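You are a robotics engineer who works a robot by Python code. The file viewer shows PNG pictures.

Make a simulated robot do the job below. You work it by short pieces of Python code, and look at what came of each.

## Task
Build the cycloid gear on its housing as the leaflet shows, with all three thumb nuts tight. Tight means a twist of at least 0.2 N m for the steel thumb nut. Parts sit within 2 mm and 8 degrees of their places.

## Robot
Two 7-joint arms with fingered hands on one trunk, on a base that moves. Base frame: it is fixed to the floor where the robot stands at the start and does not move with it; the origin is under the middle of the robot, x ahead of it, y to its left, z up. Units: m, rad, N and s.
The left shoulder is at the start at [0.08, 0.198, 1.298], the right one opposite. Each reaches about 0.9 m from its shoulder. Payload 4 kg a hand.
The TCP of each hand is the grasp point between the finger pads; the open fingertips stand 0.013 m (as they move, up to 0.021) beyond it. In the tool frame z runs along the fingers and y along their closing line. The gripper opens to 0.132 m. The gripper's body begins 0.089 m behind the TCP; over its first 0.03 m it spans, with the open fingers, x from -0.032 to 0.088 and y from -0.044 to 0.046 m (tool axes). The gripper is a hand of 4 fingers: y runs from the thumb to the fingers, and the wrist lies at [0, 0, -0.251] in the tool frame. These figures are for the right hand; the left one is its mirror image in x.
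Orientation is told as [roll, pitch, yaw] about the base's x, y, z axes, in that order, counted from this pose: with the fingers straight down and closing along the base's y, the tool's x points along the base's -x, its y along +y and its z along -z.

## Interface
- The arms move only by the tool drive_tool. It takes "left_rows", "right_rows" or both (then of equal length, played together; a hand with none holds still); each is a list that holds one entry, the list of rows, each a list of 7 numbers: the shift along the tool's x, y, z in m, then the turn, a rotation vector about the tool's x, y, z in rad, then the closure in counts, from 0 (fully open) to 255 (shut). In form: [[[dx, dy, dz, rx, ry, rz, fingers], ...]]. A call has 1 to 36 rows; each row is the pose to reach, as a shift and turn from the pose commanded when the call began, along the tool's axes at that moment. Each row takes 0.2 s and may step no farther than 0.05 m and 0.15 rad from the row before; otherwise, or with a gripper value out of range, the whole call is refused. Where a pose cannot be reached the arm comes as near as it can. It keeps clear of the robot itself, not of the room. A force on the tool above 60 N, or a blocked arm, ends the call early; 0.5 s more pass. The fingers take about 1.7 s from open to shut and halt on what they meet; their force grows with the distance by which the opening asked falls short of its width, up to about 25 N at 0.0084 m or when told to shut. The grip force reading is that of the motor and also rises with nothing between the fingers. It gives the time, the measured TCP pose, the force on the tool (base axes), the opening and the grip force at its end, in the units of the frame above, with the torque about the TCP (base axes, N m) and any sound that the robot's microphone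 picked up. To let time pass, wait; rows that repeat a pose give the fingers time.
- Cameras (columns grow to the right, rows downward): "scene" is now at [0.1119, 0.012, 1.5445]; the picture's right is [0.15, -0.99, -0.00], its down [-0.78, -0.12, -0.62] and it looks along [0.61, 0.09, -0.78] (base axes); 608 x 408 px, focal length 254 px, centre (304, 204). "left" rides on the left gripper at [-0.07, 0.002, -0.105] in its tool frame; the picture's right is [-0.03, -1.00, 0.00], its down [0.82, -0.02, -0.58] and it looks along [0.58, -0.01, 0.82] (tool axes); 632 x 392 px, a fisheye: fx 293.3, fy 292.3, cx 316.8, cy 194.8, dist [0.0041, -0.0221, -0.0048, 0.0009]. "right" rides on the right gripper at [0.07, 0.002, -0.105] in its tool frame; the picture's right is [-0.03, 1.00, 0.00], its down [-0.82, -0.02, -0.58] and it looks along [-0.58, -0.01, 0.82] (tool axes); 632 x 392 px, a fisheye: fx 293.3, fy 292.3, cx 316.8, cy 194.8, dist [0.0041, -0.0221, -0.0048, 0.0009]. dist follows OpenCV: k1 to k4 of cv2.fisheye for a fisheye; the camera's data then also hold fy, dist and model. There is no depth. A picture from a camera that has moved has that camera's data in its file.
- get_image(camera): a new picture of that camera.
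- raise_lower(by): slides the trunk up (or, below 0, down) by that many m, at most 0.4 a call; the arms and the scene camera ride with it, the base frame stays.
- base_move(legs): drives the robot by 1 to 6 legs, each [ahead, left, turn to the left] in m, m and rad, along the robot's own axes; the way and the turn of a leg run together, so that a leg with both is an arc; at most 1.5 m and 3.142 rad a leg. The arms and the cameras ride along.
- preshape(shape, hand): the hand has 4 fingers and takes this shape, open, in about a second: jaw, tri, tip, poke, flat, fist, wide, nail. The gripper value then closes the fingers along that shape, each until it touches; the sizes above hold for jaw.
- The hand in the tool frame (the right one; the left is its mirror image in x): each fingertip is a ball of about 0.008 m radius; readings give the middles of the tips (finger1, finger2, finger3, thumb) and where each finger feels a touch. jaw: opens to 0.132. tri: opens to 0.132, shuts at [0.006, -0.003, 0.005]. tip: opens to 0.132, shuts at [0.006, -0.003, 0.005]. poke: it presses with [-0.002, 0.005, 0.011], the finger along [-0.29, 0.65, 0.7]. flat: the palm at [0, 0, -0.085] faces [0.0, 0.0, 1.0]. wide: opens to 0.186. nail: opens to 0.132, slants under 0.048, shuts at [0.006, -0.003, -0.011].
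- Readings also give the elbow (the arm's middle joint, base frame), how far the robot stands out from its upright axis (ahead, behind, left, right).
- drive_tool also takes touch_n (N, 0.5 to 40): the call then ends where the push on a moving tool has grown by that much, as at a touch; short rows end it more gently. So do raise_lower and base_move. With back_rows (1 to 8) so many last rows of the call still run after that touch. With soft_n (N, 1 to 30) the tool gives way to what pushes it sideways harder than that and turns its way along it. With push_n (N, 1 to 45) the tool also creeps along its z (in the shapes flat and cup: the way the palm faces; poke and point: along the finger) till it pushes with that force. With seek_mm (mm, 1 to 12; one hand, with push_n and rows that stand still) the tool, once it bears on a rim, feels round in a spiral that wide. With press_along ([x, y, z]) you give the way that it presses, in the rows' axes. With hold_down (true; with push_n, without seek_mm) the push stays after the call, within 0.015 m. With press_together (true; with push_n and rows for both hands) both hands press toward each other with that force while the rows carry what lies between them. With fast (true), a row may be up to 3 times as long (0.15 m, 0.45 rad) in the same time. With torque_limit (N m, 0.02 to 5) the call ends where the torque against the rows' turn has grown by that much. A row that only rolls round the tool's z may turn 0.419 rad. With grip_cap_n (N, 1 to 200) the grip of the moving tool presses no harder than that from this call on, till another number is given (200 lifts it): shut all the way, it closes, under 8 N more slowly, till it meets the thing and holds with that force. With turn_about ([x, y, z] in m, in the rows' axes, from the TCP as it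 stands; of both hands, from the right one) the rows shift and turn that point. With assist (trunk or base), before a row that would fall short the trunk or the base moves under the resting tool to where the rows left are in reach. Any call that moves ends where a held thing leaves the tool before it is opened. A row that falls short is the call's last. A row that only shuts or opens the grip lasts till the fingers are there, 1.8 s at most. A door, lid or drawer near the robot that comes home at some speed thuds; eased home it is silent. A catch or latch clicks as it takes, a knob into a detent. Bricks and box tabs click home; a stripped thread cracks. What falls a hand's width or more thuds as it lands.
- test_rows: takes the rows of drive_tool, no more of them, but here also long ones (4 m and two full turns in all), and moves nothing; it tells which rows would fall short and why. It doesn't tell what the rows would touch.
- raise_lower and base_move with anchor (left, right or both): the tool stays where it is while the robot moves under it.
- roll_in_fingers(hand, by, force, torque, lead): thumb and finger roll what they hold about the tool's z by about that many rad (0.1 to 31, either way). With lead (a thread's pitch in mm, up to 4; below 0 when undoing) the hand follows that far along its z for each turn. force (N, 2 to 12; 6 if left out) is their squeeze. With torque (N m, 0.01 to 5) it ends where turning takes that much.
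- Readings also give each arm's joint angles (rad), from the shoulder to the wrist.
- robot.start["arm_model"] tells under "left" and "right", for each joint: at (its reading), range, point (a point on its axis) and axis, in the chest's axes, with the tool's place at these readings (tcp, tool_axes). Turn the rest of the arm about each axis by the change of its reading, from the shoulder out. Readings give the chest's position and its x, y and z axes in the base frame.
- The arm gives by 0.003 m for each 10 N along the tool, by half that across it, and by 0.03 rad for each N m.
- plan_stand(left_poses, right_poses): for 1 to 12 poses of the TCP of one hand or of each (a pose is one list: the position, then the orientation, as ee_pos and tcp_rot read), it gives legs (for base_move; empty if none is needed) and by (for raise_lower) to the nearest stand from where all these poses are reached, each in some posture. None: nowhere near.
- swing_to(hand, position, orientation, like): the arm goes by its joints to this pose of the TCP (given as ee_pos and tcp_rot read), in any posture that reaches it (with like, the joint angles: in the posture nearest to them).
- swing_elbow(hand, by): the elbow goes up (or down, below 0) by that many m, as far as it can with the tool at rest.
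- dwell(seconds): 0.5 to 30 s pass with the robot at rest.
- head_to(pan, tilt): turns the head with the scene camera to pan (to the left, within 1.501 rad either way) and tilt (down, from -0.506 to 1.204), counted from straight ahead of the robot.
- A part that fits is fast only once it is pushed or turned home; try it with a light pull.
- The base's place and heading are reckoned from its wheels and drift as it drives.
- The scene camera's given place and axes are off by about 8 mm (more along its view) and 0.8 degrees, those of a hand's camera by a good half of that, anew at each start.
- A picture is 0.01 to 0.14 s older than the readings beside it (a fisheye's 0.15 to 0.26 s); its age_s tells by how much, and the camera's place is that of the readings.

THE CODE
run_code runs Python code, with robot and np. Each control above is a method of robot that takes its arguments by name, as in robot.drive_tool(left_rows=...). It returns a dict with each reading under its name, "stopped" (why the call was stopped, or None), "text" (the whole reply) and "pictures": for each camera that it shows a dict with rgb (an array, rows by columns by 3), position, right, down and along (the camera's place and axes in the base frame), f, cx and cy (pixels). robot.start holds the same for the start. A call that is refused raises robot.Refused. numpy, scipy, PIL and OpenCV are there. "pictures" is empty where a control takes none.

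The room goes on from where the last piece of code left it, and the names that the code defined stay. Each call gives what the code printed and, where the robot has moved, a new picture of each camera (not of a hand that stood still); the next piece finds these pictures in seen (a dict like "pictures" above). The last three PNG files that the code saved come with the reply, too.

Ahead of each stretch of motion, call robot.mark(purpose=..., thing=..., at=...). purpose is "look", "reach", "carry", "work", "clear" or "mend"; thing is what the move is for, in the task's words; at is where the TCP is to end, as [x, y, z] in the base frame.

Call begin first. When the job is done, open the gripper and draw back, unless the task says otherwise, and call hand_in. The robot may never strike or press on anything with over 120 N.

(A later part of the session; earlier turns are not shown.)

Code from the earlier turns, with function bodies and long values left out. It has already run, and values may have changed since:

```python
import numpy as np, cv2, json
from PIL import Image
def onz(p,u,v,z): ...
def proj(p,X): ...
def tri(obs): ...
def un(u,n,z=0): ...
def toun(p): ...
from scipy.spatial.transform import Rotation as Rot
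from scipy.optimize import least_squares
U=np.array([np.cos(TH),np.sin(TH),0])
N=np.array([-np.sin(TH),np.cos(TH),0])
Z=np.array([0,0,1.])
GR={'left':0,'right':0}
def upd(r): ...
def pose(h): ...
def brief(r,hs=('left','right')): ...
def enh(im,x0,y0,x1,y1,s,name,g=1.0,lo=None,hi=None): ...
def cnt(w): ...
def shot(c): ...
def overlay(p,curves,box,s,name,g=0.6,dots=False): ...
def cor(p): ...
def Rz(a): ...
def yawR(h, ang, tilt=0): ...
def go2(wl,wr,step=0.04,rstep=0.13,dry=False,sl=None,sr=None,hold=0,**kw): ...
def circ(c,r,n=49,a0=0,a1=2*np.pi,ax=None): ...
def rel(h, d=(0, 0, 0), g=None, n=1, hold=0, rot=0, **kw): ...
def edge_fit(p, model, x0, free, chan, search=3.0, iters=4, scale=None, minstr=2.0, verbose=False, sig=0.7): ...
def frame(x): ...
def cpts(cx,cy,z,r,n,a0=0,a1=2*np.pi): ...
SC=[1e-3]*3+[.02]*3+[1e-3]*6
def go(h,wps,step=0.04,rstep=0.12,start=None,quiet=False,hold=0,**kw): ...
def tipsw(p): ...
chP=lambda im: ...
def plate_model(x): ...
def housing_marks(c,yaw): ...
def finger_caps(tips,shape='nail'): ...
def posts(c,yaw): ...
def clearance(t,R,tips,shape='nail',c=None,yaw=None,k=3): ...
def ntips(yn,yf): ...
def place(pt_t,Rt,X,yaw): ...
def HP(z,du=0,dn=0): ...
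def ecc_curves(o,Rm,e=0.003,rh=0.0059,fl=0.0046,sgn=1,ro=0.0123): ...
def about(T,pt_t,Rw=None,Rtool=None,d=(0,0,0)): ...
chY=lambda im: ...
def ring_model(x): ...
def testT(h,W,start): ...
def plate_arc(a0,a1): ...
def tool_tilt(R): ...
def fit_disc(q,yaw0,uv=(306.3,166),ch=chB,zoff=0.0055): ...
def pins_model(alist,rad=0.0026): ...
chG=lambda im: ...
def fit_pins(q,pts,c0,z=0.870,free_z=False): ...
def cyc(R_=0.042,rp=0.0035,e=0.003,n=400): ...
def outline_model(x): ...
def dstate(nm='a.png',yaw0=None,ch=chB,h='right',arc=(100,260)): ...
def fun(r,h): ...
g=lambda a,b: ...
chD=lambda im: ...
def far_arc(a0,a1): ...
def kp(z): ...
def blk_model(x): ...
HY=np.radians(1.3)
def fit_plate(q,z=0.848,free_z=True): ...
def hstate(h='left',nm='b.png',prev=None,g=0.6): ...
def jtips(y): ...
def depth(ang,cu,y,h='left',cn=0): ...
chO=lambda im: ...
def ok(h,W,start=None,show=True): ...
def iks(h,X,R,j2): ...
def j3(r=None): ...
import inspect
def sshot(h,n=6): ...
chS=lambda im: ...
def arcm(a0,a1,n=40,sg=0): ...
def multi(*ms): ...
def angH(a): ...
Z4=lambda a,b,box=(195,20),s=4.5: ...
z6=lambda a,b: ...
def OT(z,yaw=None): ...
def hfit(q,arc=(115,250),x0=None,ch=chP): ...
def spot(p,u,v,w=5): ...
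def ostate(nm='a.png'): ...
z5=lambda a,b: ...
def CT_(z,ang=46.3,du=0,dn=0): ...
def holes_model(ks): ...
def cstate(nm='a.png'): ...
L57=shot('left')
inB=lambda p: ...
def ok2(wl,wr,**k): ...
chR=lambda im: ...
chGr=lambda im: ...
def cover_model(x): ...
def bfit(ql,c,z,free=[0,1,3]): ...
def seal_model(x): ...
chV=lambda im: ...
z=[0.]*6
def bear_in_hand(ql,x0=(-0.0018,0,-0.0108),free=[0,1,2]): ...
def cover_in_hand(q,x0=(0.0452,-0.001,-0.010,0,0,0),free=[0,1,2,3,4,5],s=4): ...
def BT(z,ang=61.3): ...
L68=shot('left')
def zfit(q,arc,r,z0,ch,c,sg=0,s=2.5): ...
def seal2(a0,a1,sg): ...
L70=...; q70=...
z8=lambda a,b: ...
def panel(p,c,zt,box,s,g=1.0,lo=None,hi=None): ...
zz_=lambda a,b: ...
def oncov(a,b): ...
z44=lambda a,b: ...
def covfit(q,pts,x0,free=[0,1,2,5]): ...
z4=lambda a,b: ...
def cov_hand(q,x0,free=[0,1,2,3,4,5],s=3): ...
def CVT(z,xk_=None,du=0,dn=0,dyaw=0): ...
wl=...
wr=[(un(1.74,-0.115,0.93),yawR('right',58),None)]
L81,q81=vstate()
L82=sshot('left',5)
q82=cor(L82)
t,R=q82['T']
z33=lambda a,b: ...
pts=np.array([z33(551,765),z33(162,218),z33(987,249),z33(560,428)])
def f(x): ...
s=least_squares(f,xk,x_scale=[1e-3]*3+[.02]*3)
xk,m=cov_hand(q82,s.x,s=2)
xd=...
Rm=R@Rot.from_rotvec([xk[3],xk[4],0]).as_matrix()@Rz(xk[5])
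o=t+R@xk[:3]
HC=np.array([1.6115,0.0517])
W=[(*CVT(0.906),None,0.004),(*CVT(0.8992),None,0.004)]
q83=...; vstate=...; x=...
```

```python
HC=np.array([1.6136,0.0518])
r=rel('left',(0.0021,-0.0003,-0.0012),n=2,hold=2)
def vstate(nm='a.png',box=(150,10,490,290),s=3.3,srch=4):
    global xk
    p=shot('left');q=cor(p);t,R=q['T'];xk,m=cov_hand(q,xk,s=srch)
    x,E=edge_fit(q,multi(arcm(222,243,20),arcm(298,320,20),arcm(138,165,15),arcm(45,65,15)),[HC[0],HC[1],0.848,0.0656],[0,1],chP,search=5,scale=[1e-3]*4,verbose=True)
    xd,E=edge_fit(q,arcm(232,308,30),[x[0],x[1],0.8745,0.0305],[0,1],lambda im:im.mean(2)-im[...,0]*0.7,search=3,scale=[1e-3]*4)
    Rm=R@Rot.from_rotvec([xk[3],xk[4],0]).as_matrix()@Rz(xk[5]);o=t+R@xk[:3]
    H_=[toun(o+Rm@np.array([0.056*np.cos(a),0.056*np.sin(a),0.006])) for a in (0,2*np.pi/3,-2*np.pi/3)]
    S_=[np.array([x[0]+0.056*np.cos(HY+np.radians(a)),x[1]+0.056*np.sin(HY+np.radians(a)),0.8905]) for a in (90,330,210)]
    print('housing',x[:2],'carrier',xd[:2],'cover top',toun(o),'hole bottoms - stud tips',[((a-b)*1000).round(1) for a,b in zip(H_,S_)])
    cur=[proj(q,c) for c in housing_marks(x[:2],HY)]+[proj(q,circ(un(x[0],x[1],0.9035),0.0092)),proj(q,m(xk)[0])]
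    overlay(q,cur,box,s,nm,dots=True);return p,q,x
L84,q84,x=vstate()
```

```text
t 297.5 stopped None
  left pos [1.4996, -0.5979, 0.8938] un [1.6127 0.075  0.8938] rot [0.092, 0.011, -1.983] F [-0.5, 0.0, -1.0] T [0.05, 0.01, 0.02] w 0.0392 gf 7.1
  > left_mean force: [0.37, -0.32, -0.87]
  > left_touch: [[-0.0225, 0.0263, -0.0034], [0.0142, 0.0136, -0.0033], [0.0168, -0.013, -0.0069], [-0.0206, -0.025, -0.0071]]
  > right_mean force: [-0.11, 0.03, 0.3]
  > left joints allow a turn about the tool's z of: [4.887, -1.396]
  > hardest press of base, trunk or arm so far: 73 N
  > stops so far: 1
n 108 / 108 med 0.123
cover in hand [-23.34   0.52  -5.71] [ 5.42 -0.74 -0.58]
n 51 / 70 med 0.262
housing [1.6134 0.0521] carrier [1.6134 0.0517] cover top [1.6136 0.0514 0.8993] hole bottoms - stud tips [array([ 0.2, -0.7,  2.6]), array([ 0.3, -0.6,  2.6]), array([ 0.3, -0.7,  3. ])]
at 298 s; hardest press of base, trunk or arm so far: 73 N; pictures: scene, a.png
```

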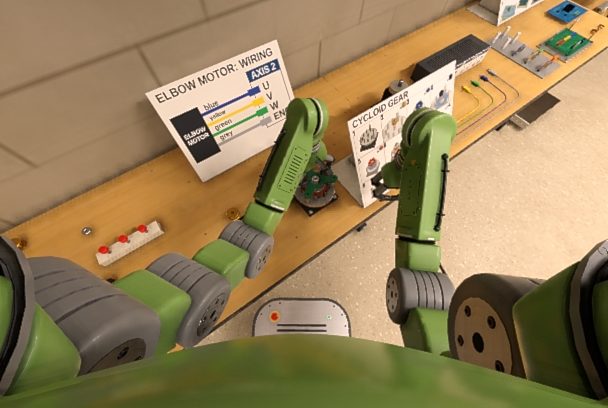

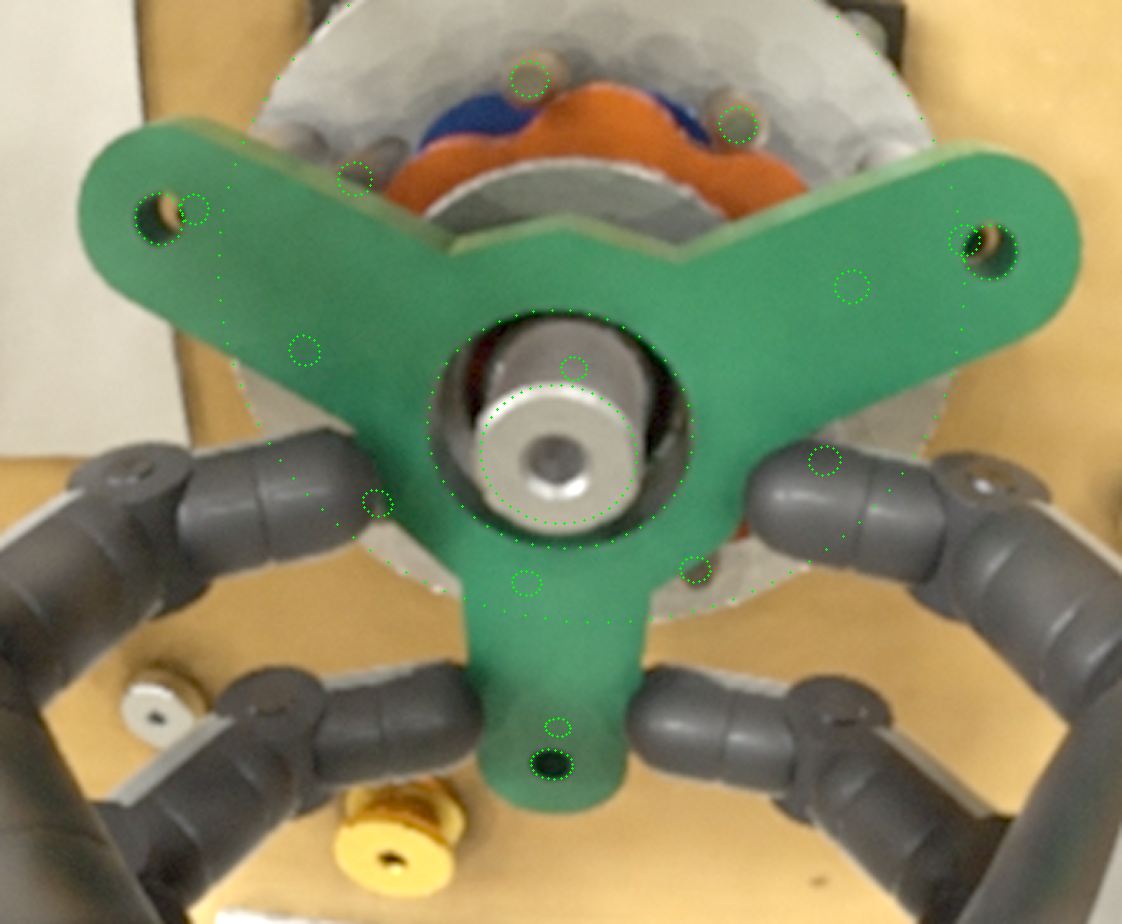

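```python
HC=np.array([1.6134,0.0519])
t,R=pose('left');rows=[]
for dz in [0.001,0.002,0.003,0.004,0.0055,0.007,0.009,0.011,0.0125,0.014,0.016,0.018,0.020]:
    v=R.T@(N*0.0003-Z*dz);rows.append([float(a) for a in v]+[0,0,0,255.])
r=upd(robot.drive_tool(left_rows=[rows],touch_n=2.5));brief(r,('left',))
r=upd(robot.dwell(seconds=0.5));fun(r,'left')
L85,q85,x=vstate()
```

```text
t 299.9 stopped stopped in row 9 (left hand): the force on the tool changed by as much as was asked; the commanded pose now lies on the row's line, as far along as the tool got
  left pos [1.5, -0.5972, 0.8839] un [1.6127 0.0758 0.8839] rot [0.089, 0.01, -1.983] F [1.2, 1.2, -1.0] T [0.03, 0.0, 0.0] w 0.0391 gf 7.1
  > left_touch: [[-0.0233, 0.026, -0.0029], [0.0144, 0.0124, -0.0028], [0.0142, -0.0129, -0.0034], [-0.0228, -0.025, -0.0041]]
  > left joints allow a turn about the tool's z of: [4.887, -1.222]
  > hardest press of base, trunk or arm so far: 73 N
  > stops so far: 1
  > stopped in row 9 (left hand): the force on the tool changed by as much as was asked; the commanded pose now lies on the row's line, as far along as the tool got
F un [-0.5422  0.929  -0.85  ] T un [ 0.0488 -0.0108  0.01  ]
n 67 / 108 med 0.32
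cover in hand [-23.28   0.67  -3.83] [ 4.78 -7.67 -0.89]
n 49 / 70 med 0.264
housing [1.6134 0.052 ] carrier [1.6137 0.0515] cover top [1.6134 0.0524 0.8873] hole bottoms - stud tips [array([ -0.1,  -0.7, -16.2]), array([ 0. ,  0. , -5.5]), array([ 0. , -0.2, -5.9])]
at 300 s; hardest press of base, trunk or arm so far: 73 N; pictures: scene, left, a.png
```

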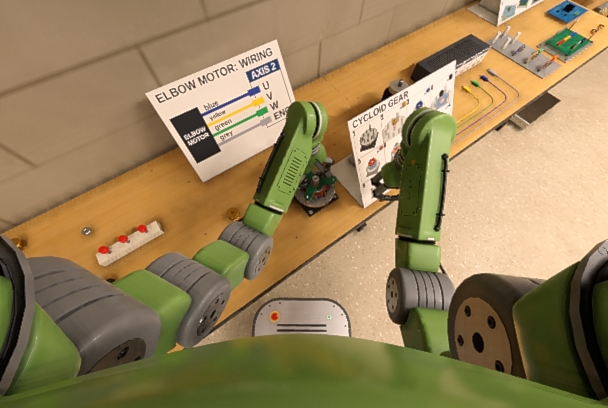

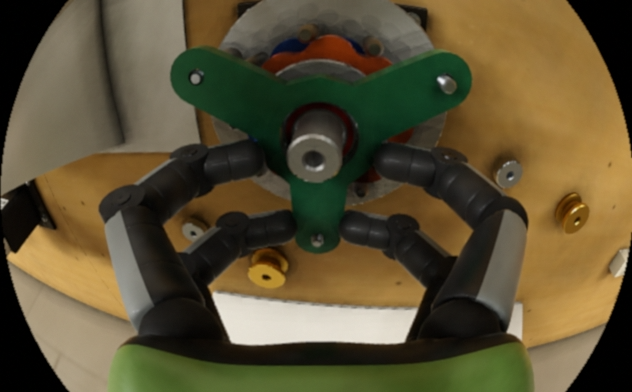

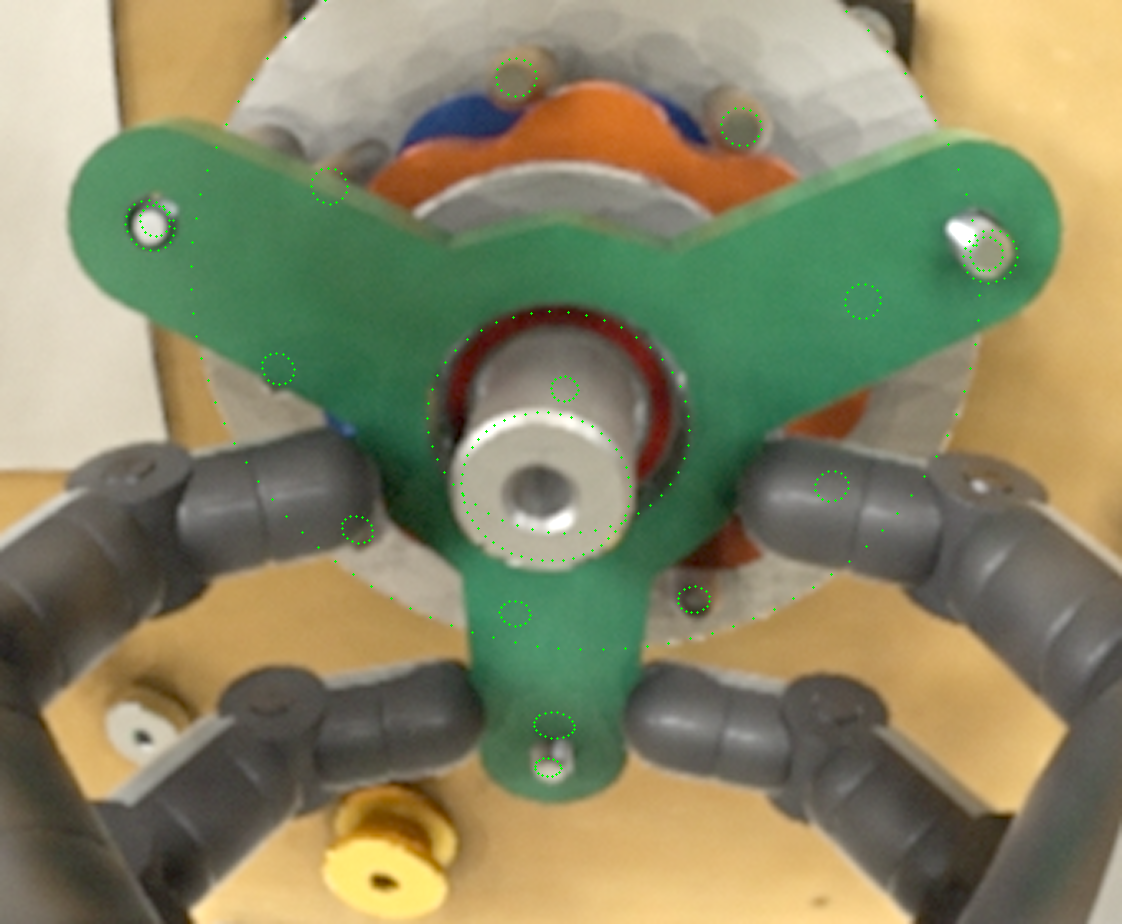

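```python
r=rel('left',(0,0,-0.008),n=6,touch_n=5);fun(r,'left')
robot.mark(purpose='clear',thing='green cover')
r=rel('left',(0,0,0),g=cnt(0.056),n=2,hold=2)
L86=shot('left');q86=cor(L86);enh(L86['rgb'],150,10,490,290,3.3,'a.png',0.7)
```

```text
t 302.1 stopped stopped in row 6 (left hand): the force on the tool changed by as much as was asked; the commanded pose now lies on the row's line, as far along as the tool got
  left pos [1.4993, -0.5961, 0.8805] un [1.6116 0.0765 0.8805] rot [0.09, 0.009, -1.983] F [0.7, 1.8, -0.3] T [0.03, 0.06, 0.02] w 0.0392 gf 7.0
  > left_touch: [[-0.023, 0.026, -0.0033], [0.0141, 0.0115, -0.0045], [0.0177, -0.0125, -0.0049], [-0.021, -0.0246, -0.0037]]
  > left joints allow a turn about the tool's z of: [4.887, -1.222]
  > hardest press of base, trunk or arm so far: 73 N
  > stops so far: 1
  > stopped in row 6 (left hand): the force on the tool changed by as much as was asked; the commanded pose now lies on the row's line, as far along as the tool got
F un [-0.1061  1.9284 -0.3   ] T un [0.0025 0.067  0.02  ]
t 304.4 stopped None
  left pos [1.4988, -0.5965, 0.8808] un [1.6113 0.0759 0.8808] rot [0.09, 0.01, -1.984] F [-0.6, -0.3, 1.9] T [-0.01, 0.07, 0.02] w 0.0566 gf 0.1
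  > left_mean force: [0.14, 0.33, 2.16]
  > left_touch: [-, -, -, [-0.0196, -0.0385, 0.0067]]
  > right_mean force: [-0.04, 0.08, 0.02]
  > left joints allow a turn about the tool's z of: [4.887, -1.222]
  > hardest press of base, trunk or arm so far: 73 N
  > stops so far: 1
at 304 s; hardest press of base, trunk or arm so far: 73 N; pictures: scene, left, a.png
```

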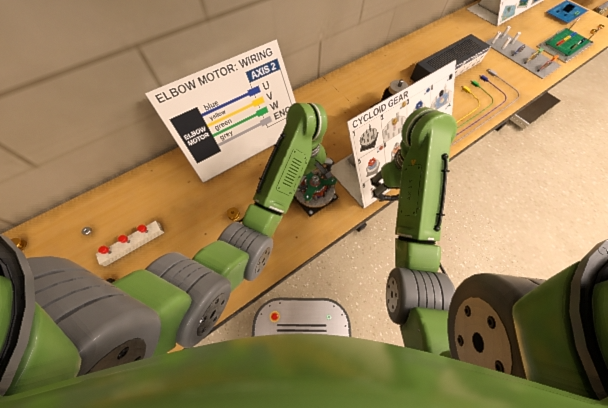

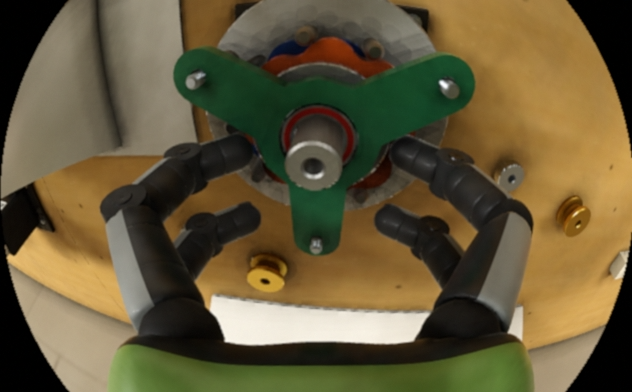

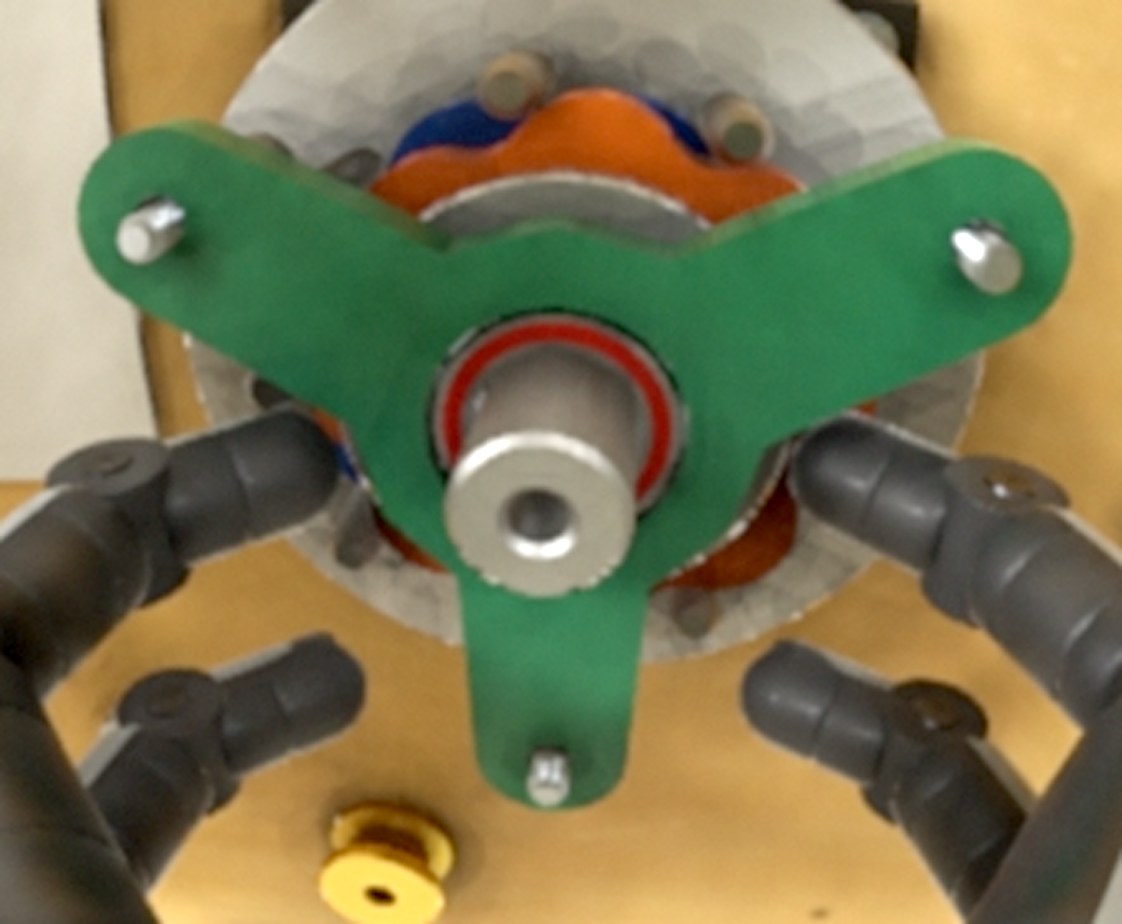

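```python
def covseat(x):
    o,Rm=frame(x);A=[cpts(0.056*np.cos(k*2*np.pi/3),0.056*np.sin(k*2*np.pi/3),0,0.0119,24,k*2*np.pi/3+a0,k*2*np.pi/3+a1) for k,(a0,a1) in enumerate([(-1.5,1.5),(-1.5,0.2),(-0.2,1.5)])]
    P=np.vstack([a[0] for a in A]);Q=np.vstack([a[1] for a in A]);return o+P@Rm.T,o+Q@Rm.T,np.zeros(len(P))
x,E=edge_fit(q86,multi(arcm(222,243,20),arcm(298,320,20),arcm(138,165,15),arcm(45,65,15)),[HC[0],HC[1],0.848,0.0656],[0,1],chP,search=5,scale=[1e-3]*4,verbose=True);print(x)
xs,E=edge_fit(q86,covseat,[x[0],x[1],0.882,0,0,HY+np.pi/2],[0,1,2,5],chV,search=4,scale=SC[:6],verbose=True);print('cover',xs,np.degrees(xs[5]))
for nm_,uv in (('s91',z33(548,787)),('s331',z33(138,241)),('s211',z33(997,270))): print(nm_,toun(onz(q86,*uv,0.8905)))
enh(L86['rgb'],480,145,610,250,8,'a.png',0.7)
for p_,uv,lab in ((q86,(513,178.5),'B'),(q81,(484,156),'B'),(q83,(502.5,167),'B'),(cor(L68),(499.5,92),'B'),(q70,(471.5,149),'B'),(q81,(194.3,231),'C'),(cor(L68),(278.5,267.5),'C'),(cor(L57),(319.5,274.5),'C')): print(lab,toun(onz(p_,*uv,0.809)))
X,e=tri([(q70,471.5,149),(q81,484,156)]);print('nutB top',toun(X),e)
X,e=tri([(q70,572.5,90),(q81,548.5,192)]);print('knob top',toun(X),e)
enh(L70['rgb'],445,125,495,175,16,'b.png',0.8)
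```

```text
n 55 / 70 med 0.251
[1.6129 0.053  0.848  0.0656]
n 72 / 72 med 0.128
cover [1.6125 0.0528 0.8833 0.     0.     1.5926] 91.2487217133294
s91 [1.6109 0.108  0.8905]
s331 [1.6616 0.0268 0.8905]
s211 [1.5649 0.0242 0.8905]
B [1.4581 0.1021 0.809 ]
B [1.4589 0.1009 0.809 ]
B [1.4621 0.1    0.809 ]
B [1.4611 0.1007 0.809 ]
B [1.4603 0.1013 0.809 ]
C [1.7364 0.197  0.809 ]
C [1.7376 0.1976 0.809 ]
C [1.7357 0.2011 0.809 ]
nutB top [1.4602 0.1    0.8107] [7.260068434065728e-05, 7.260068434069685e-05]
knob top [1.3539 0.1335 0.8185] [0.0021979383913490686, 0.0021979383913491505]
at 304 s; hardest press of base, trunk or arm so far: 73 N; pictures: a.png, b.png
```

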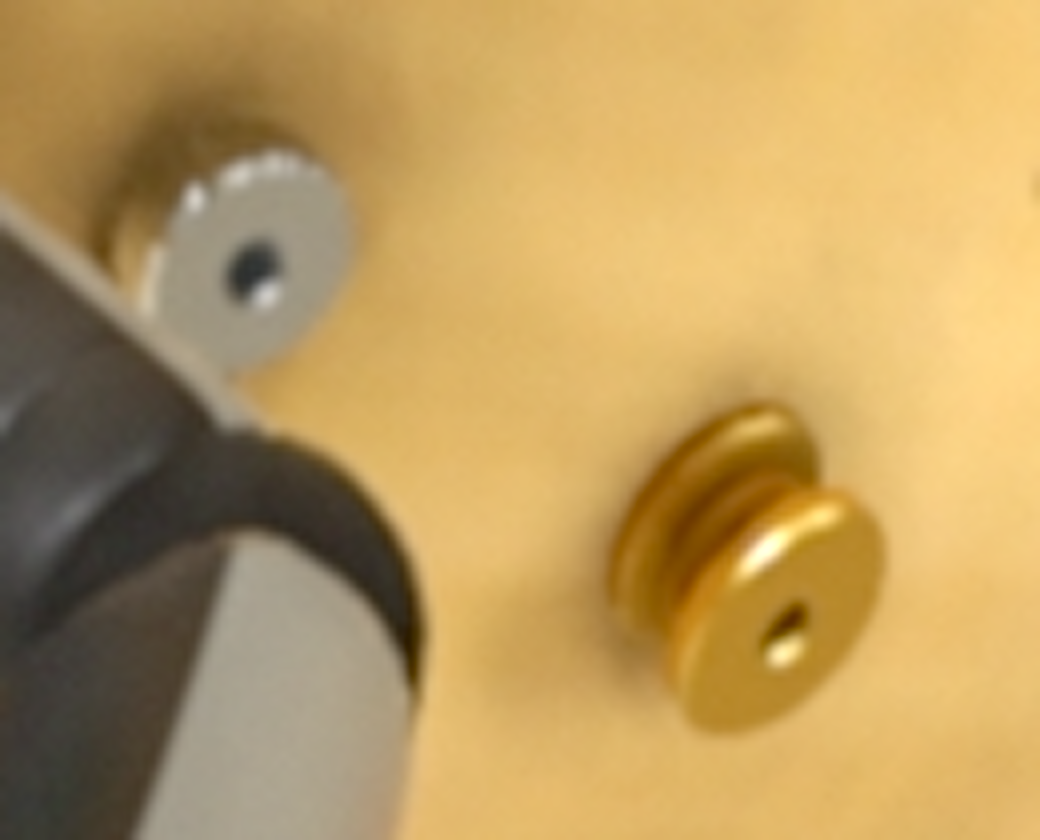

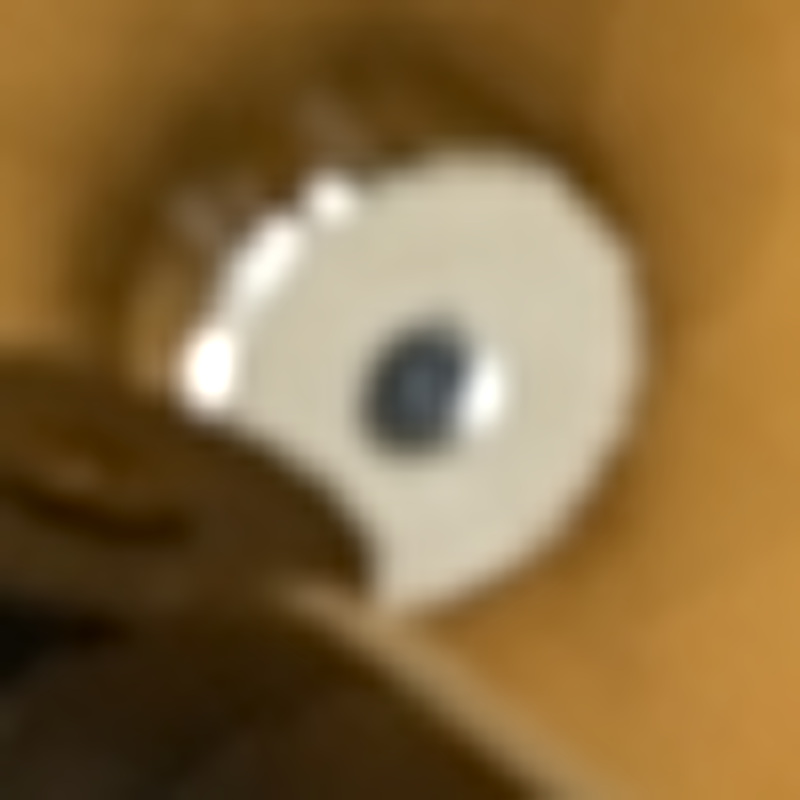

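```python
HC=np.array([1.6128,0.0529]);NB=np.array([1.4602,0.1005])
NEAR={'left':np.array([-0.018,0,-0.011]),'right':np.array([0.018,0,-0.011])}
def NT(h,xy,ztip,ang):
    R=yawR(h,ang);return un(xy[0],xy[1],ztip)-R@NEAR[h],R
t,R=pose('left')
W=[(t+Z*0.012,R,cnt(0.052),0.012),(t+Z*0.032+U*(-0.003),R,cnt(0.04),0.02),(un(1.50,0.11,0.905),yawR('left',84),cnt(0.036)),(*NT('left',NB,0.86,82),None),(*NT('left',NB,0.823,82),None,0.02)]
if ok('left',W+[(*NT('left',NB,0.806,82),None)]):
    robot.mark(purpose='reach',thing='steel thumb nut',at=[float(v) for v in NT('left',NB,0.808,82)[0]])
    r=go('left',W,hold=2);j3()
    L87=sshot('left',4);q87=cor(L87);enh(L87['rgb'],245,85,395,215,7,'a.png',0.8);print(L87['tips'])
```

```text
11 every row is in reach
t 306.9 stopped None
  left pos [1.3816, -0.4973, 0.8125] un [1.4636 0.1179 0.8125] rot [-0.001, -0.001, -2.13] F [0.3, -0.1, 0.3] T [-0.02, 0.03, 0.02] w 0.0357 gf 0.1
  > left_mean force: [0.05, -0.08, -0.16]
  > right_mean force: [0.37, -0.17, 0.68]
  > left joints allow a turn about the tool's z of: [4.538, -1.571]
  > hardest press of base, trunk or arm so far: 73 N
  > stops so far: 1
  left [-0.185, 0.08, 0.202, 1.604, 2.222, 2.412, 1.309] j3 at [ 0.093  0.195 -0.167]
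  right [0.11, -0.483, 1.269, 1.239, 1.963, 2.737, 0.234] j3 at [ 0.002 -0.189 -0.149]
[[-0.0185  0.0263 -0.0107]
 [ 0.018   0.0261 -0.0113]
 [ 0.018  -0.0256 -0.0109]
 [-0.0183 -0.0259 -0.0111]]
at 307 s; hardest press of base, trunk or arm so far: 73 N; pictures: scene, left, a.png
```

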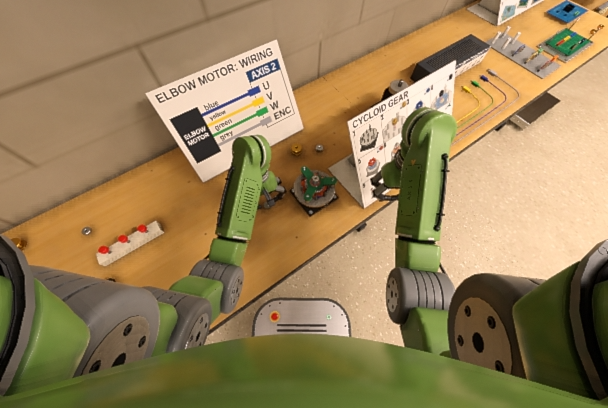

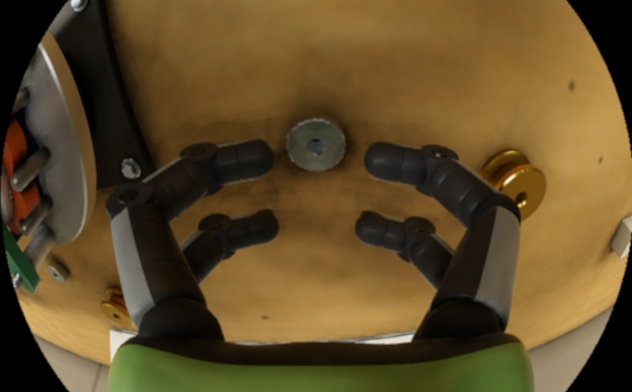

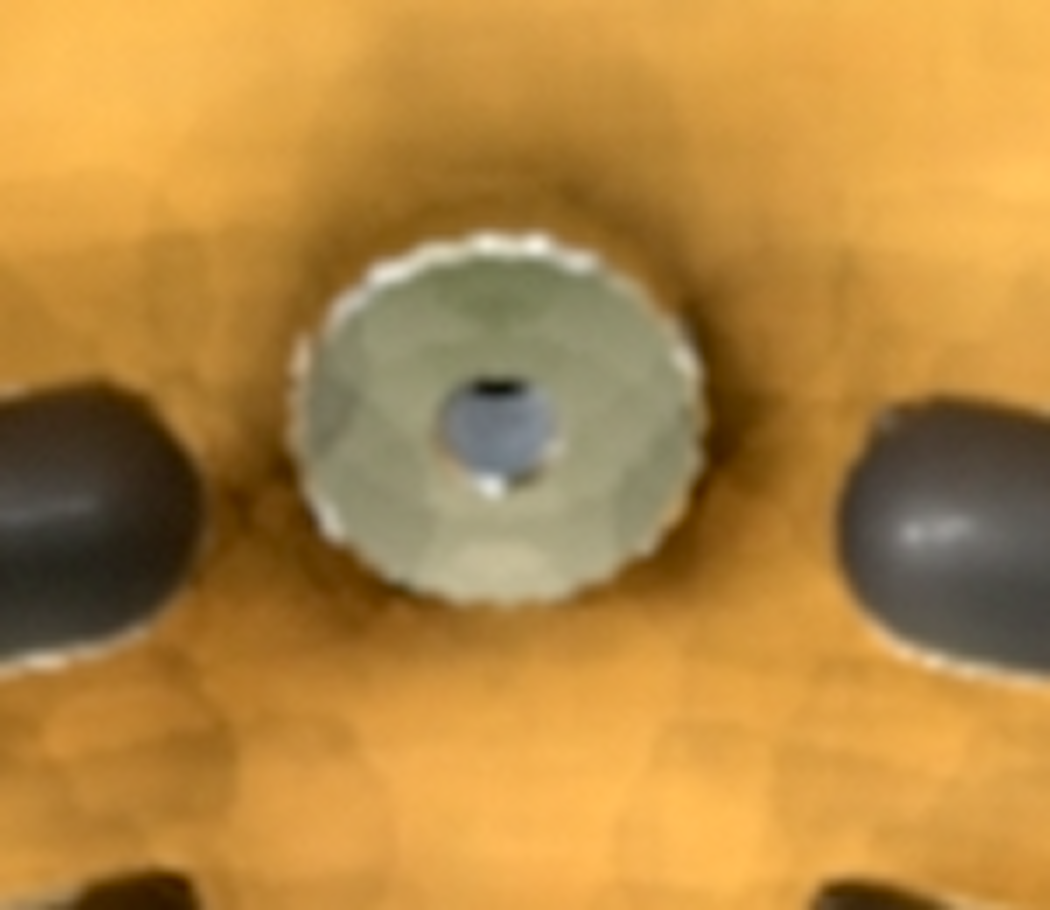

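```python
chN=lambda im:im[...,2]-0.5*im[...,0]
def nutfit(q,uv,z,r=0.0118,free=[0,1,3]):
    c=toun(onz(q,*uv,z));x,E=edge_fit(q,ring_model,[c[0],c[1],z,r],free,chN,search=3,scale=[1e-3]*4,verbose=True)
    print('nut',x,'hole',c,'tool',q['T'][1].T@(un(*x[:3])-q['T'][0]));return x
xn=nutfit(q87,(315.8,146.2),0.8098)
X,e=tri([(q70,471.5,149),(q87,315.8,146.2)]);print(toun(X),e)
T=NT('left',xn[:2],0.8115,82)
r=go('left',[(T[0],q87['T'][1],cnt(0.034),0.004)],start=q87['T'])
r=upd(robot.drive_tool(left_rows=[[z+[GR['left']]]*4],push_n=3));brief(r,('left',))
L88=shot('left');q88=cor(L88);t,R=q88['T'];xn=nutfit(q88,proj(q88,un(*xn[:3]))[0],0.8098)
```

```text
n 59 / 60 med 0.26
nut [1.4622 0.1004 0.8098 0.0129] hole [1.4622 0.1007 0.8098] tool [-0.0176  0.0017  0.0026]
[1.4612 0.1003 0.8104] [0.000951450843833164, 0.0009514508438331463]
t 308.1 stopped None
  left pos [1.3827, -0.4971, 0.7991] un [1.4646 0.1185 0.7991] rot [-0.001, 0.001, -2.13] F [0.3, 0.2, 0.0] T [0.01, 0.0, -0.05] w 0.0349 gf 0.0
  > left joints allow a turn about the tool's z of: [4.538, -1.571]
  > hardest press of base, trunk or arm so far: 73 N
  > stops so far: 1
t 309.2 stopped None
  left pos [1.3831, -0.4968, 0.7971] un [1.4648 0.1189 0.7971] rot [0.001, 0.004, -2.129] F [-1.1, -0.6, 3.3] T [-0.01, 0.0, -0.01] w 0.0347 gf 0.1
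  > left_mean force: [0.19, 0.2, 0.71]
  > left_touch: [[-0.0196, 0.0205, -0.0021], [0.0163, 0.0196, -0.0028], [0.0162, -0.0202, -0.0021], [-0.0185, -0.0251, -0.0027]]
  > right_mean force: [-0.11, -0.19, 0.31]
  > left joints allow a turn about the tool's z of: [4.538, -1.571]
  > hardest press of base, trunk or arm so far: 73 N
  > stops so far: 1
n 57 / 60 med 0.3
nut [1.4634 0.1016 0.8098 0.0129] hole [1.4622 0.1004 0.8098] tool [-0.0168  0.0004 -0.0131]
at 309 s; hardest press of base, trunk or arm so far: 73 N; pictures: scene, left
```

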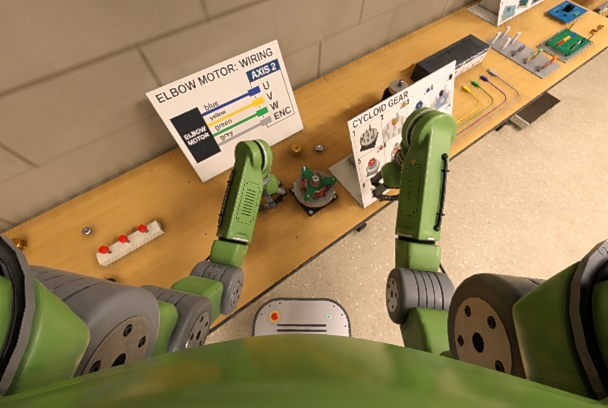

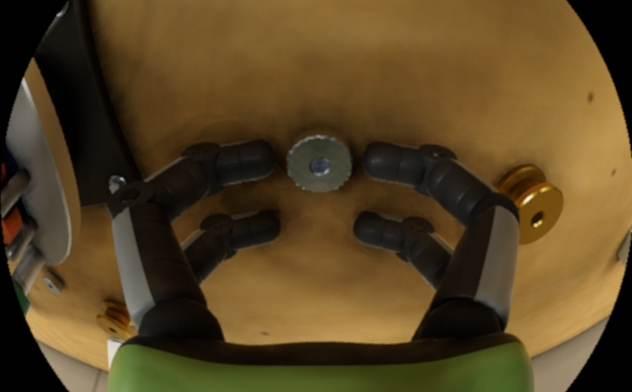

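```python
r=upd(robot.drive_tool(left_rows=[[[0.001,0,0,0,0,0,GR['left']]]+[[0.001,0,0,0,0,0,255.]]*6],push_n=3,grip_cap_n=7));GR['left']=255.;brief(r,('left',));print(r['left_fingertips'])
L89=sshot('left',3);q89=cor(L89);xn=nutfit(q89,proj(q89,un(*xn[:3]))[0],0.8098);j0=np.array(r['left_joint angles'])
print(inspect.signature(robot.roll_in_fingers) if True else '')
enh(L89['rgb'],245,105,395,255,7,'a.png',0.8)
```

```text
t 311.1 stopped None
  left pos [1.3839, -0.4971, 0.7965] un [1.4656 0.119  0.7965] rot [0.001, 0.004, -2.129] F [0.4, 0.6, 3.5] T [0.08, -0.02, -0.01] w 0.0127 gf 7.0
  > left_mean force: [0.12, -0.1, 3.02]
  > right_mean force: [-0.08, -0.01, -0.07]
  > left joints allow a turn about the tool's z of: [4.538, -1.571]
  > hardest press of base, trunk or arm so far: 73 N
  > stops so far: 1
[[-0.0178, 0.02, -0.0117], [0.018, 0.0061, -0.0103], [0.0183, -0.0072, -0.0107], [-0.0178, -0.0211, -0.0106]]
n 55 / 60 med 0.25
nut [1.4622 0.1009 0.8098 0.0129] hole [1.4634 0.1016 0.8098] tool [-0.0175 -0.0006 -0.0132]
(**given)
at 311 s; hardest press of base, trunk or arm so far: 73 N; pictures: scene, left, a.png
```

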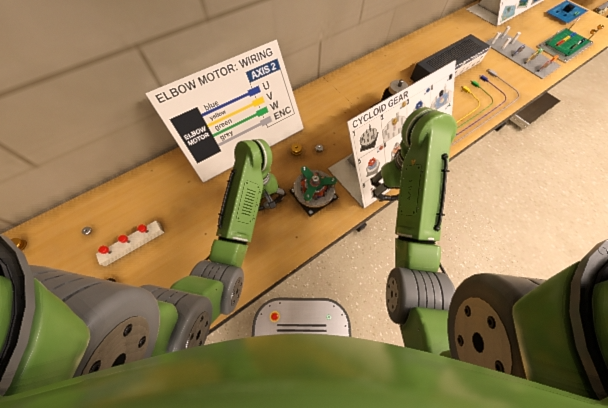

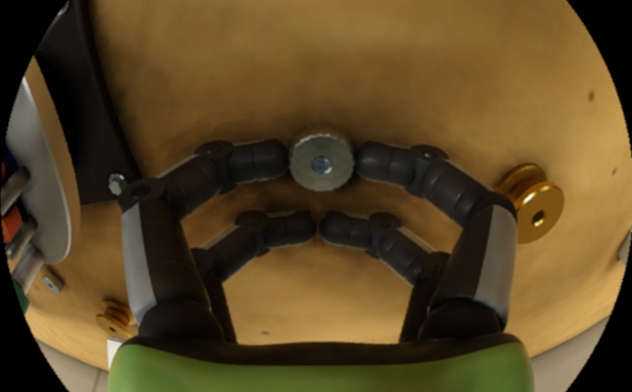

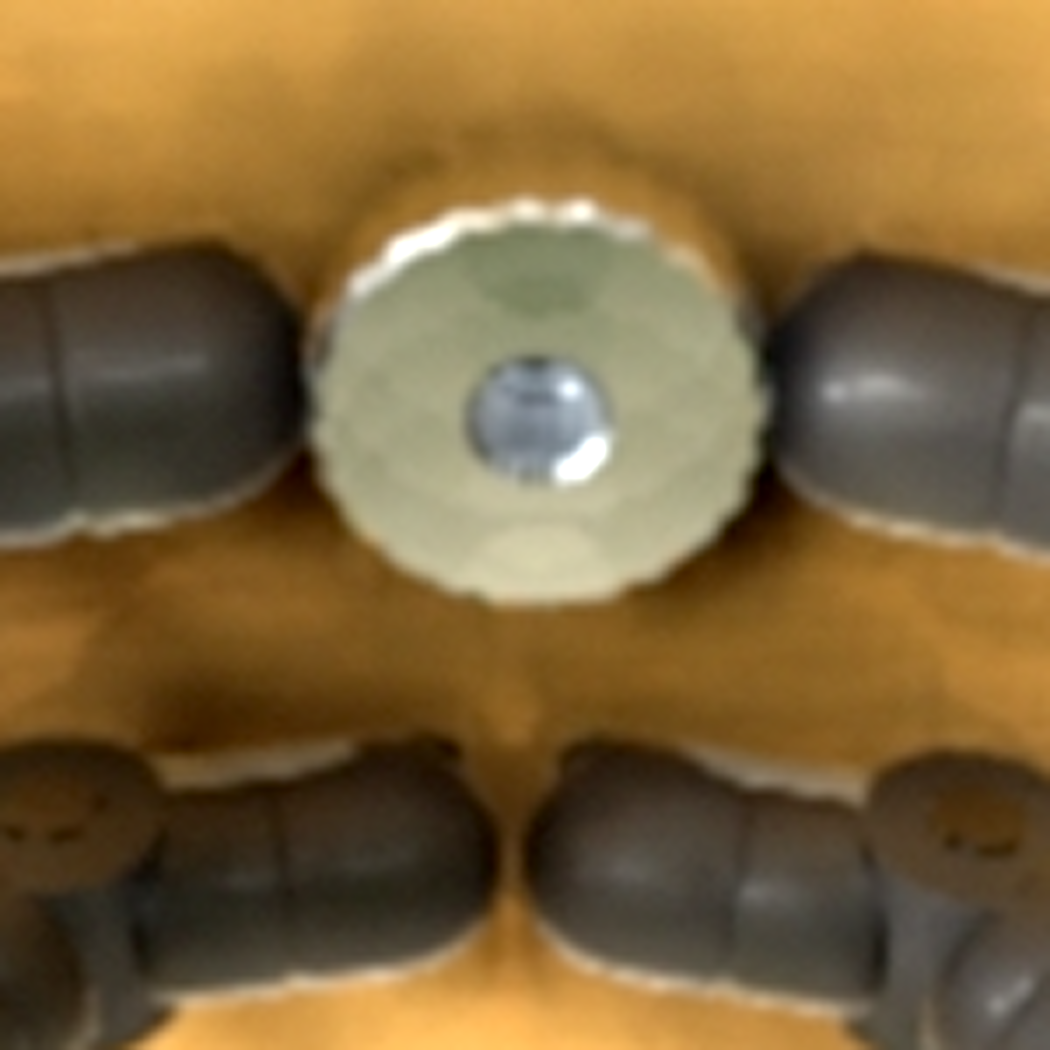

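```python
print(r['text'])
r=upd(robot.drive_tool(left_rows=[[z+[255.]]*3],push_n=3,grip_cap_n=12));brief(r,('left',));print(r['left_fingertips'])
```

```text
time: 311.1
left_ee_pos: [1.3839, -0.4971, 0.7965]
left_tcp_rot: [0.001, 0.004, -2.129]
left_force: [0.4, 0.6, 3.5]
left_mean force: [0.12, -0.1, 3.02]
left_ft_torque: [0.08, -0.02, -0.01]
left_width: 0.0127
left_grip_force: 7.0
left_shape: nail
left_fingertips: [[-0.0178, 0.02, -0.0117], [0.018, 0.0061, -0.0103], [0.0183, -0.0072, -0.0107], [-0.0178, -0.0211, -0.0106]]
left_joint angles: [-0.188, 0.094, 0.164, 1.585, 2.281, 2.327, 1.372]
left_elbow: [1.0967, -0.6028, 1.0019]
right_ee_pos: [1.5358, -0.825, 0.9306]
right_tcp_rot: [0.004, 0.001, 0.588]
right_force: [-0.1, -0.4, -0.3]
right_mean force: [-0.08, -0.01, -0.07]
right_ft_torque: [0.02, -0.02, 0.0]
right_width: 0.0001
right_grip_force: 9.6
right_shape: nail
right_fingertips: [[0.0181, 0.004, -0.0125], [-0.0182, 0.0047, -0.0114], [-0.0181, -0.0042, -0.0111], [0.0191, -0.0045, -0.0121]]
right_joint angles: [0.11, -0.483, 1.269, 1.239, 1.963, 2.737, 0.234]
right_elbow: [1.2725, -0.947, 1.0845]
left joints allow a turn about the tool's z of: [4.538, -1.571]
trunk travel left (down, up): [-0.732, 0.108]
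robot x, y, heading: [1.0413, -0.8472, 0.539]
stands out: [0.532, 0.275, 0.277, 0.298]
chest position: [1.0439, -0.8456, 1.3226]
chest axes: [[0.8575, 0.5145, -0.0015], [-0.5145, 0.8575, 0.0004], [0.0015, 0.0005, 1.0]]
head pan, tilt: [0.002, 1.1]
hardest press of base, trunk or arm so far: 73 N
stops so far: 1
t 311.9 stopped None
  left pos [1.3824, -0.4965, 0.7975] un [1.464  0.1189 0.7975] rot [0.0, 0.002, -2.129] F [0.3, 1.6, 2.1] T [0.02, -0.01, -0.01] w 0.0094 gf 12.3
  > left_mean force: [-0.44, 0.54, 3.17]
  > left_touch: [[-0.018, 0.0131, -0.0111], -, -, [-0.0188, -0.0126, -0.0097]]
  > right_mean force: [0.52, -0.21, -0.14]
  > left joints allow a turn about the tool's z of: [4.538, -1.571]
  > hardest press of base, trunk or arm so far: 73 N
  > stops so far: 1
[[-0.0184, 0.0184, -0.011], [0.018, 0.0054, -0.0108], [0.0185, -0.0065, -0.0107], [-0.0184, -0.0173, -0.0107]]
at 312 s; hardest press of base, trunk or arm so far: 73 N; pictures: scene, left
```

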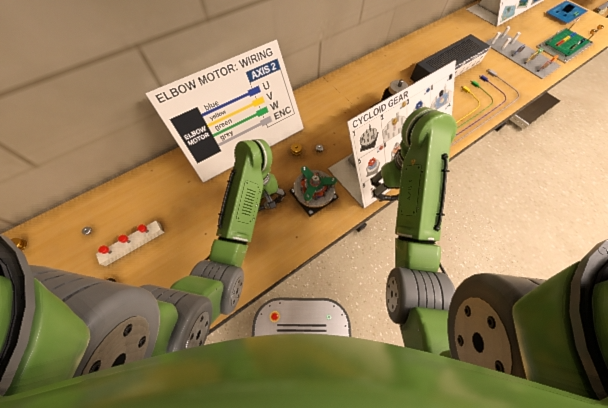

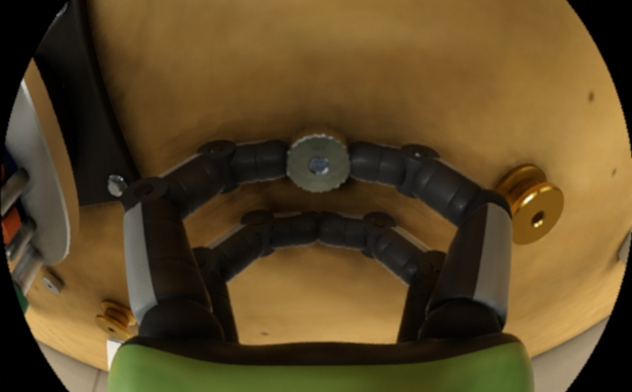

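```python
robot.mark(purpose='work',thing='steel thumb nut')
j0=np.array(r['left_joint angles']);Lb=sshot('left',3)
r=upd(robot.roll_in_fingers(hand='left',by=0.6));print(r['text']);print(np.array(r['left_joint angles'])-j0)
L90=sshot('left',3)
Image.fromarray(np.hstack([enh(Lb['rgb'],265,110,375,250,5,None,0.8),enh(L90['rgb'],265,110,375,250,5,None,0.8)])).save('a.png')
```

```text
time: 317.8
left_ee_pos: [1.3821, -0.4965, 0.798]
left_tcp_rot: [0.004, -0.002, -2.731]
left_force: [0.5, 0.2, 1.2]
left_mean force: [-0.09, -0.04, 1.61]
left_ft_torque: [-0.03, 0.04, -0.02]
left_width: 0.0149
left_grip_force: 0.0
left_shape: nail
left_fingertips: [[-0.0178, 0.0221, -0.0108], [0.0172, 0.0078, -0.0105], [0.0188, -0.0096, -0.0105], [-0.0181, -0.02, -0.011]]
left_touch: [[-0.0183, 0.0168, -0.0037], -, -, -]
left_joint angles: [-0.185, 0.068, 0.22, 1.55, 2.29, 2.321, 0.77]
left_elbow: [1.0974, -0.6039, 1.0026]
right_ee_pos: [1.5359, -0.8249, 0.9306]
right_tcp_rot: [0.004, 0.001, 0.588]
right_force: [0.1, -1.1, -0.3]
right_mean force: [0.12, -0.02, 0.21]
right_ft_torque: [-0.05, 0.01, -0.02]
right_width: 0.0001
right_grip_force: 10.1
right_shape: nail
right_fingertips: [[0.0181, 0.004, -0.0125], [-0.0182, 0.0047, -0.0114], [-0.0181, -0.0042, -0.0111], [0.0191, -0.0045, -0.0121]]
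right_joint angles: [0.11, -0.483, 1.269, 1.239, 1.963, 2.737, 0.234]
right_elbow: [1.2725, -0.947, 1.0845]
trunk travel left (down, up): [-0.732, 0.108]
robot x, y, heading: [1.0413, -0.8472, 0.539]
stands out: [0.532, 0.275, 0.277, 0.298]
chest position: [1.044, -0.8454, 1.3226]
chest axes: [[0.8575, 0.5145, -0.0017], [-0.5145, 0.8575, 0.0003], [0.0016, 0.0006, 1.0]]
head pan, tilt: [0.002, 1.1]
hardest press of base, trunk or arm so far: 73 N
stops so far: 1
fingers rolled: 0.593
strokes: 1
[ 0.002 -0.026  0.056 -0.031  0.009 -0.006 -0.602]
at 318 s; hardest press of base, trunk or arm so far: 73 N; pictures: scene, left, a.png
```

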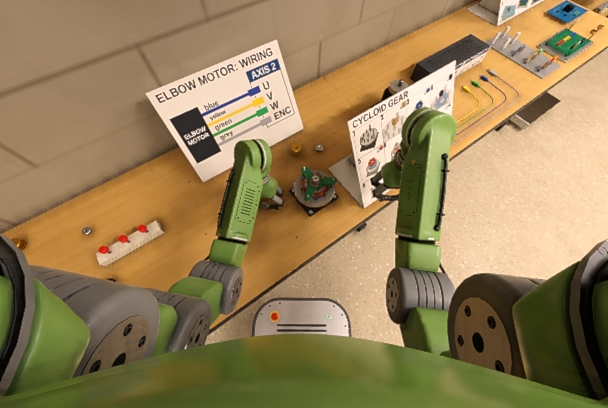

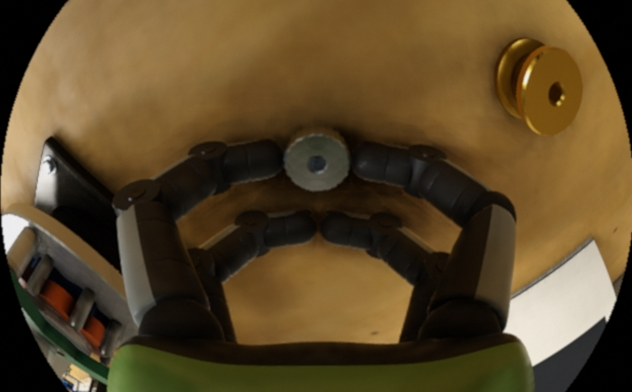

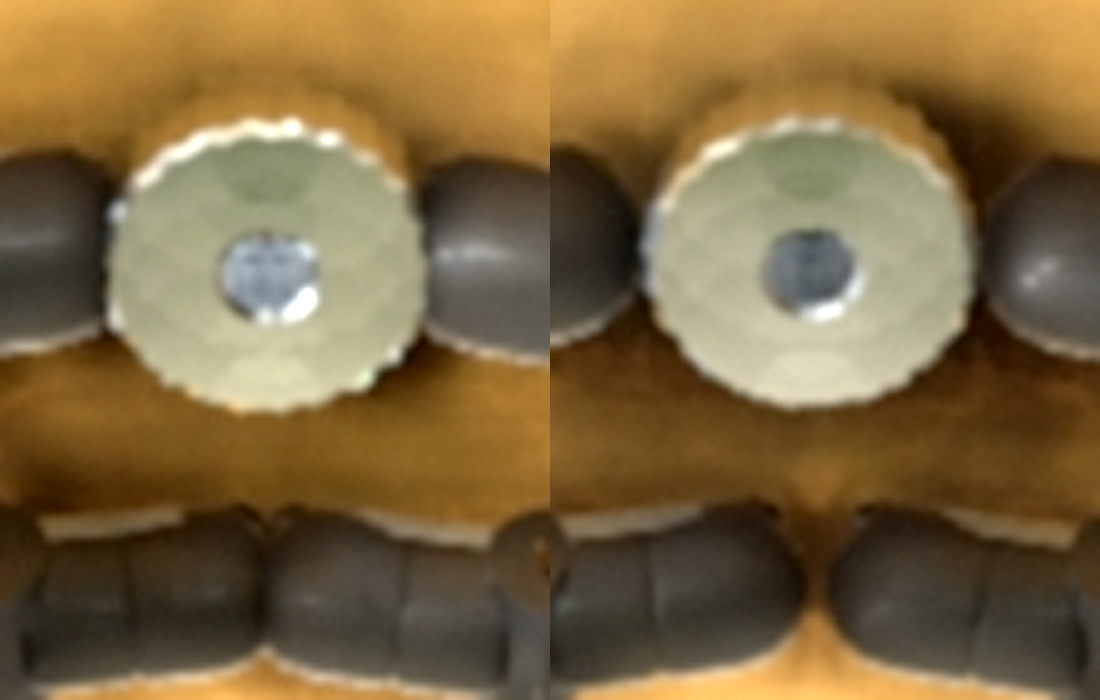

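```python
GR['left']=cnt(0.0149)
q90=cor(L90);xn=nutfit(q90,(316.5,163.5),0.8100);t,R=q90['T']
robot.mark(purpose='reach',thing='steel thumb nut',at=[float(v) for v in un(xn[0],xn[1],0.814)])
RN=yawR('left',60)
r=go('left',[(t+Z*0.001,R,cnt(0.026),0.002),(t+Z*0.016,R,cnt(0.03),0.016),(un(xn[0],xn[1],0.836),RN,cnt(0.04),0.02)],start=q90['T'])
r=upd(robot.preshape(shape='jaw',hand='left'));GR['left']=0
t,R=pose('left')
r=go('left',[(un(xn[0],xn[1],0.829),RN,cnt(0.02),0.001)],hold=3)
L91=sshot('left',3);q91=cor(L91);xn=nutfit(q91,proj(q91,un(*xn[:3]))[0],0.8100);print(L91['tips'])
```

```text
n 59 / 60 med 0.258
nut [1.4535 0.1053 0.81   0.0129] hole [1.4535 0.1054 0.81  ] tool [-0.0172  0.0014 -0.0127]
t 319.1 stopped None
  left pos [1.3661, -0.5051, 0.8364] un [1.4527 0.1044 0.8364] rot [-0.006, 0.002, -2.52] F [0.4, 0.4, -0.3] T [-0.01, -0.03, 0.02] w 0.0388 gf 0.0
  > left joints allow a turn about the tool's z of: [4.014, -2.269]
  > hardest press of base, trunk or arm so far: 73 N
  > stops so far: 1
t 322.7 stopped None
  left pos [1.3672, -0.5051, 0.8295] un [1.4537 0.1048 0.8295] rot [0.005, -0.001, -2.522] F [0.6, -0.2, -0.1] T [0.0, -0.01, 0.01] w 0.02 gf 0.1
  > left_mean force: [0.07, 0.06, 0.07]
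  > right_mean force: [0.31, 0.12, -0.14]
  > left joints allow a turn about the tool's z of: [4.014, -2.094]
  > hardest press of base, trunk or arm so far: 73 N
  > stops so far: 1
n 57 / 60 med 0.256
nut [1.453  0.1047 0.81   0.013 ] hole [1.4535 0.1053 0.81  ] tool [-0.0004 -0.0008  0.018 ]
[[-0.0188  0.0116  0.0032]
 [ 0.0176  0.0128  0.0037]
 [ 0.0189 -0.0121  0.0037]
 [-0.0189 -0.0167  0.0043]]
at 323 s; hardest press of base, trunk or arm so far: 73 N; pictures: scene, left
```

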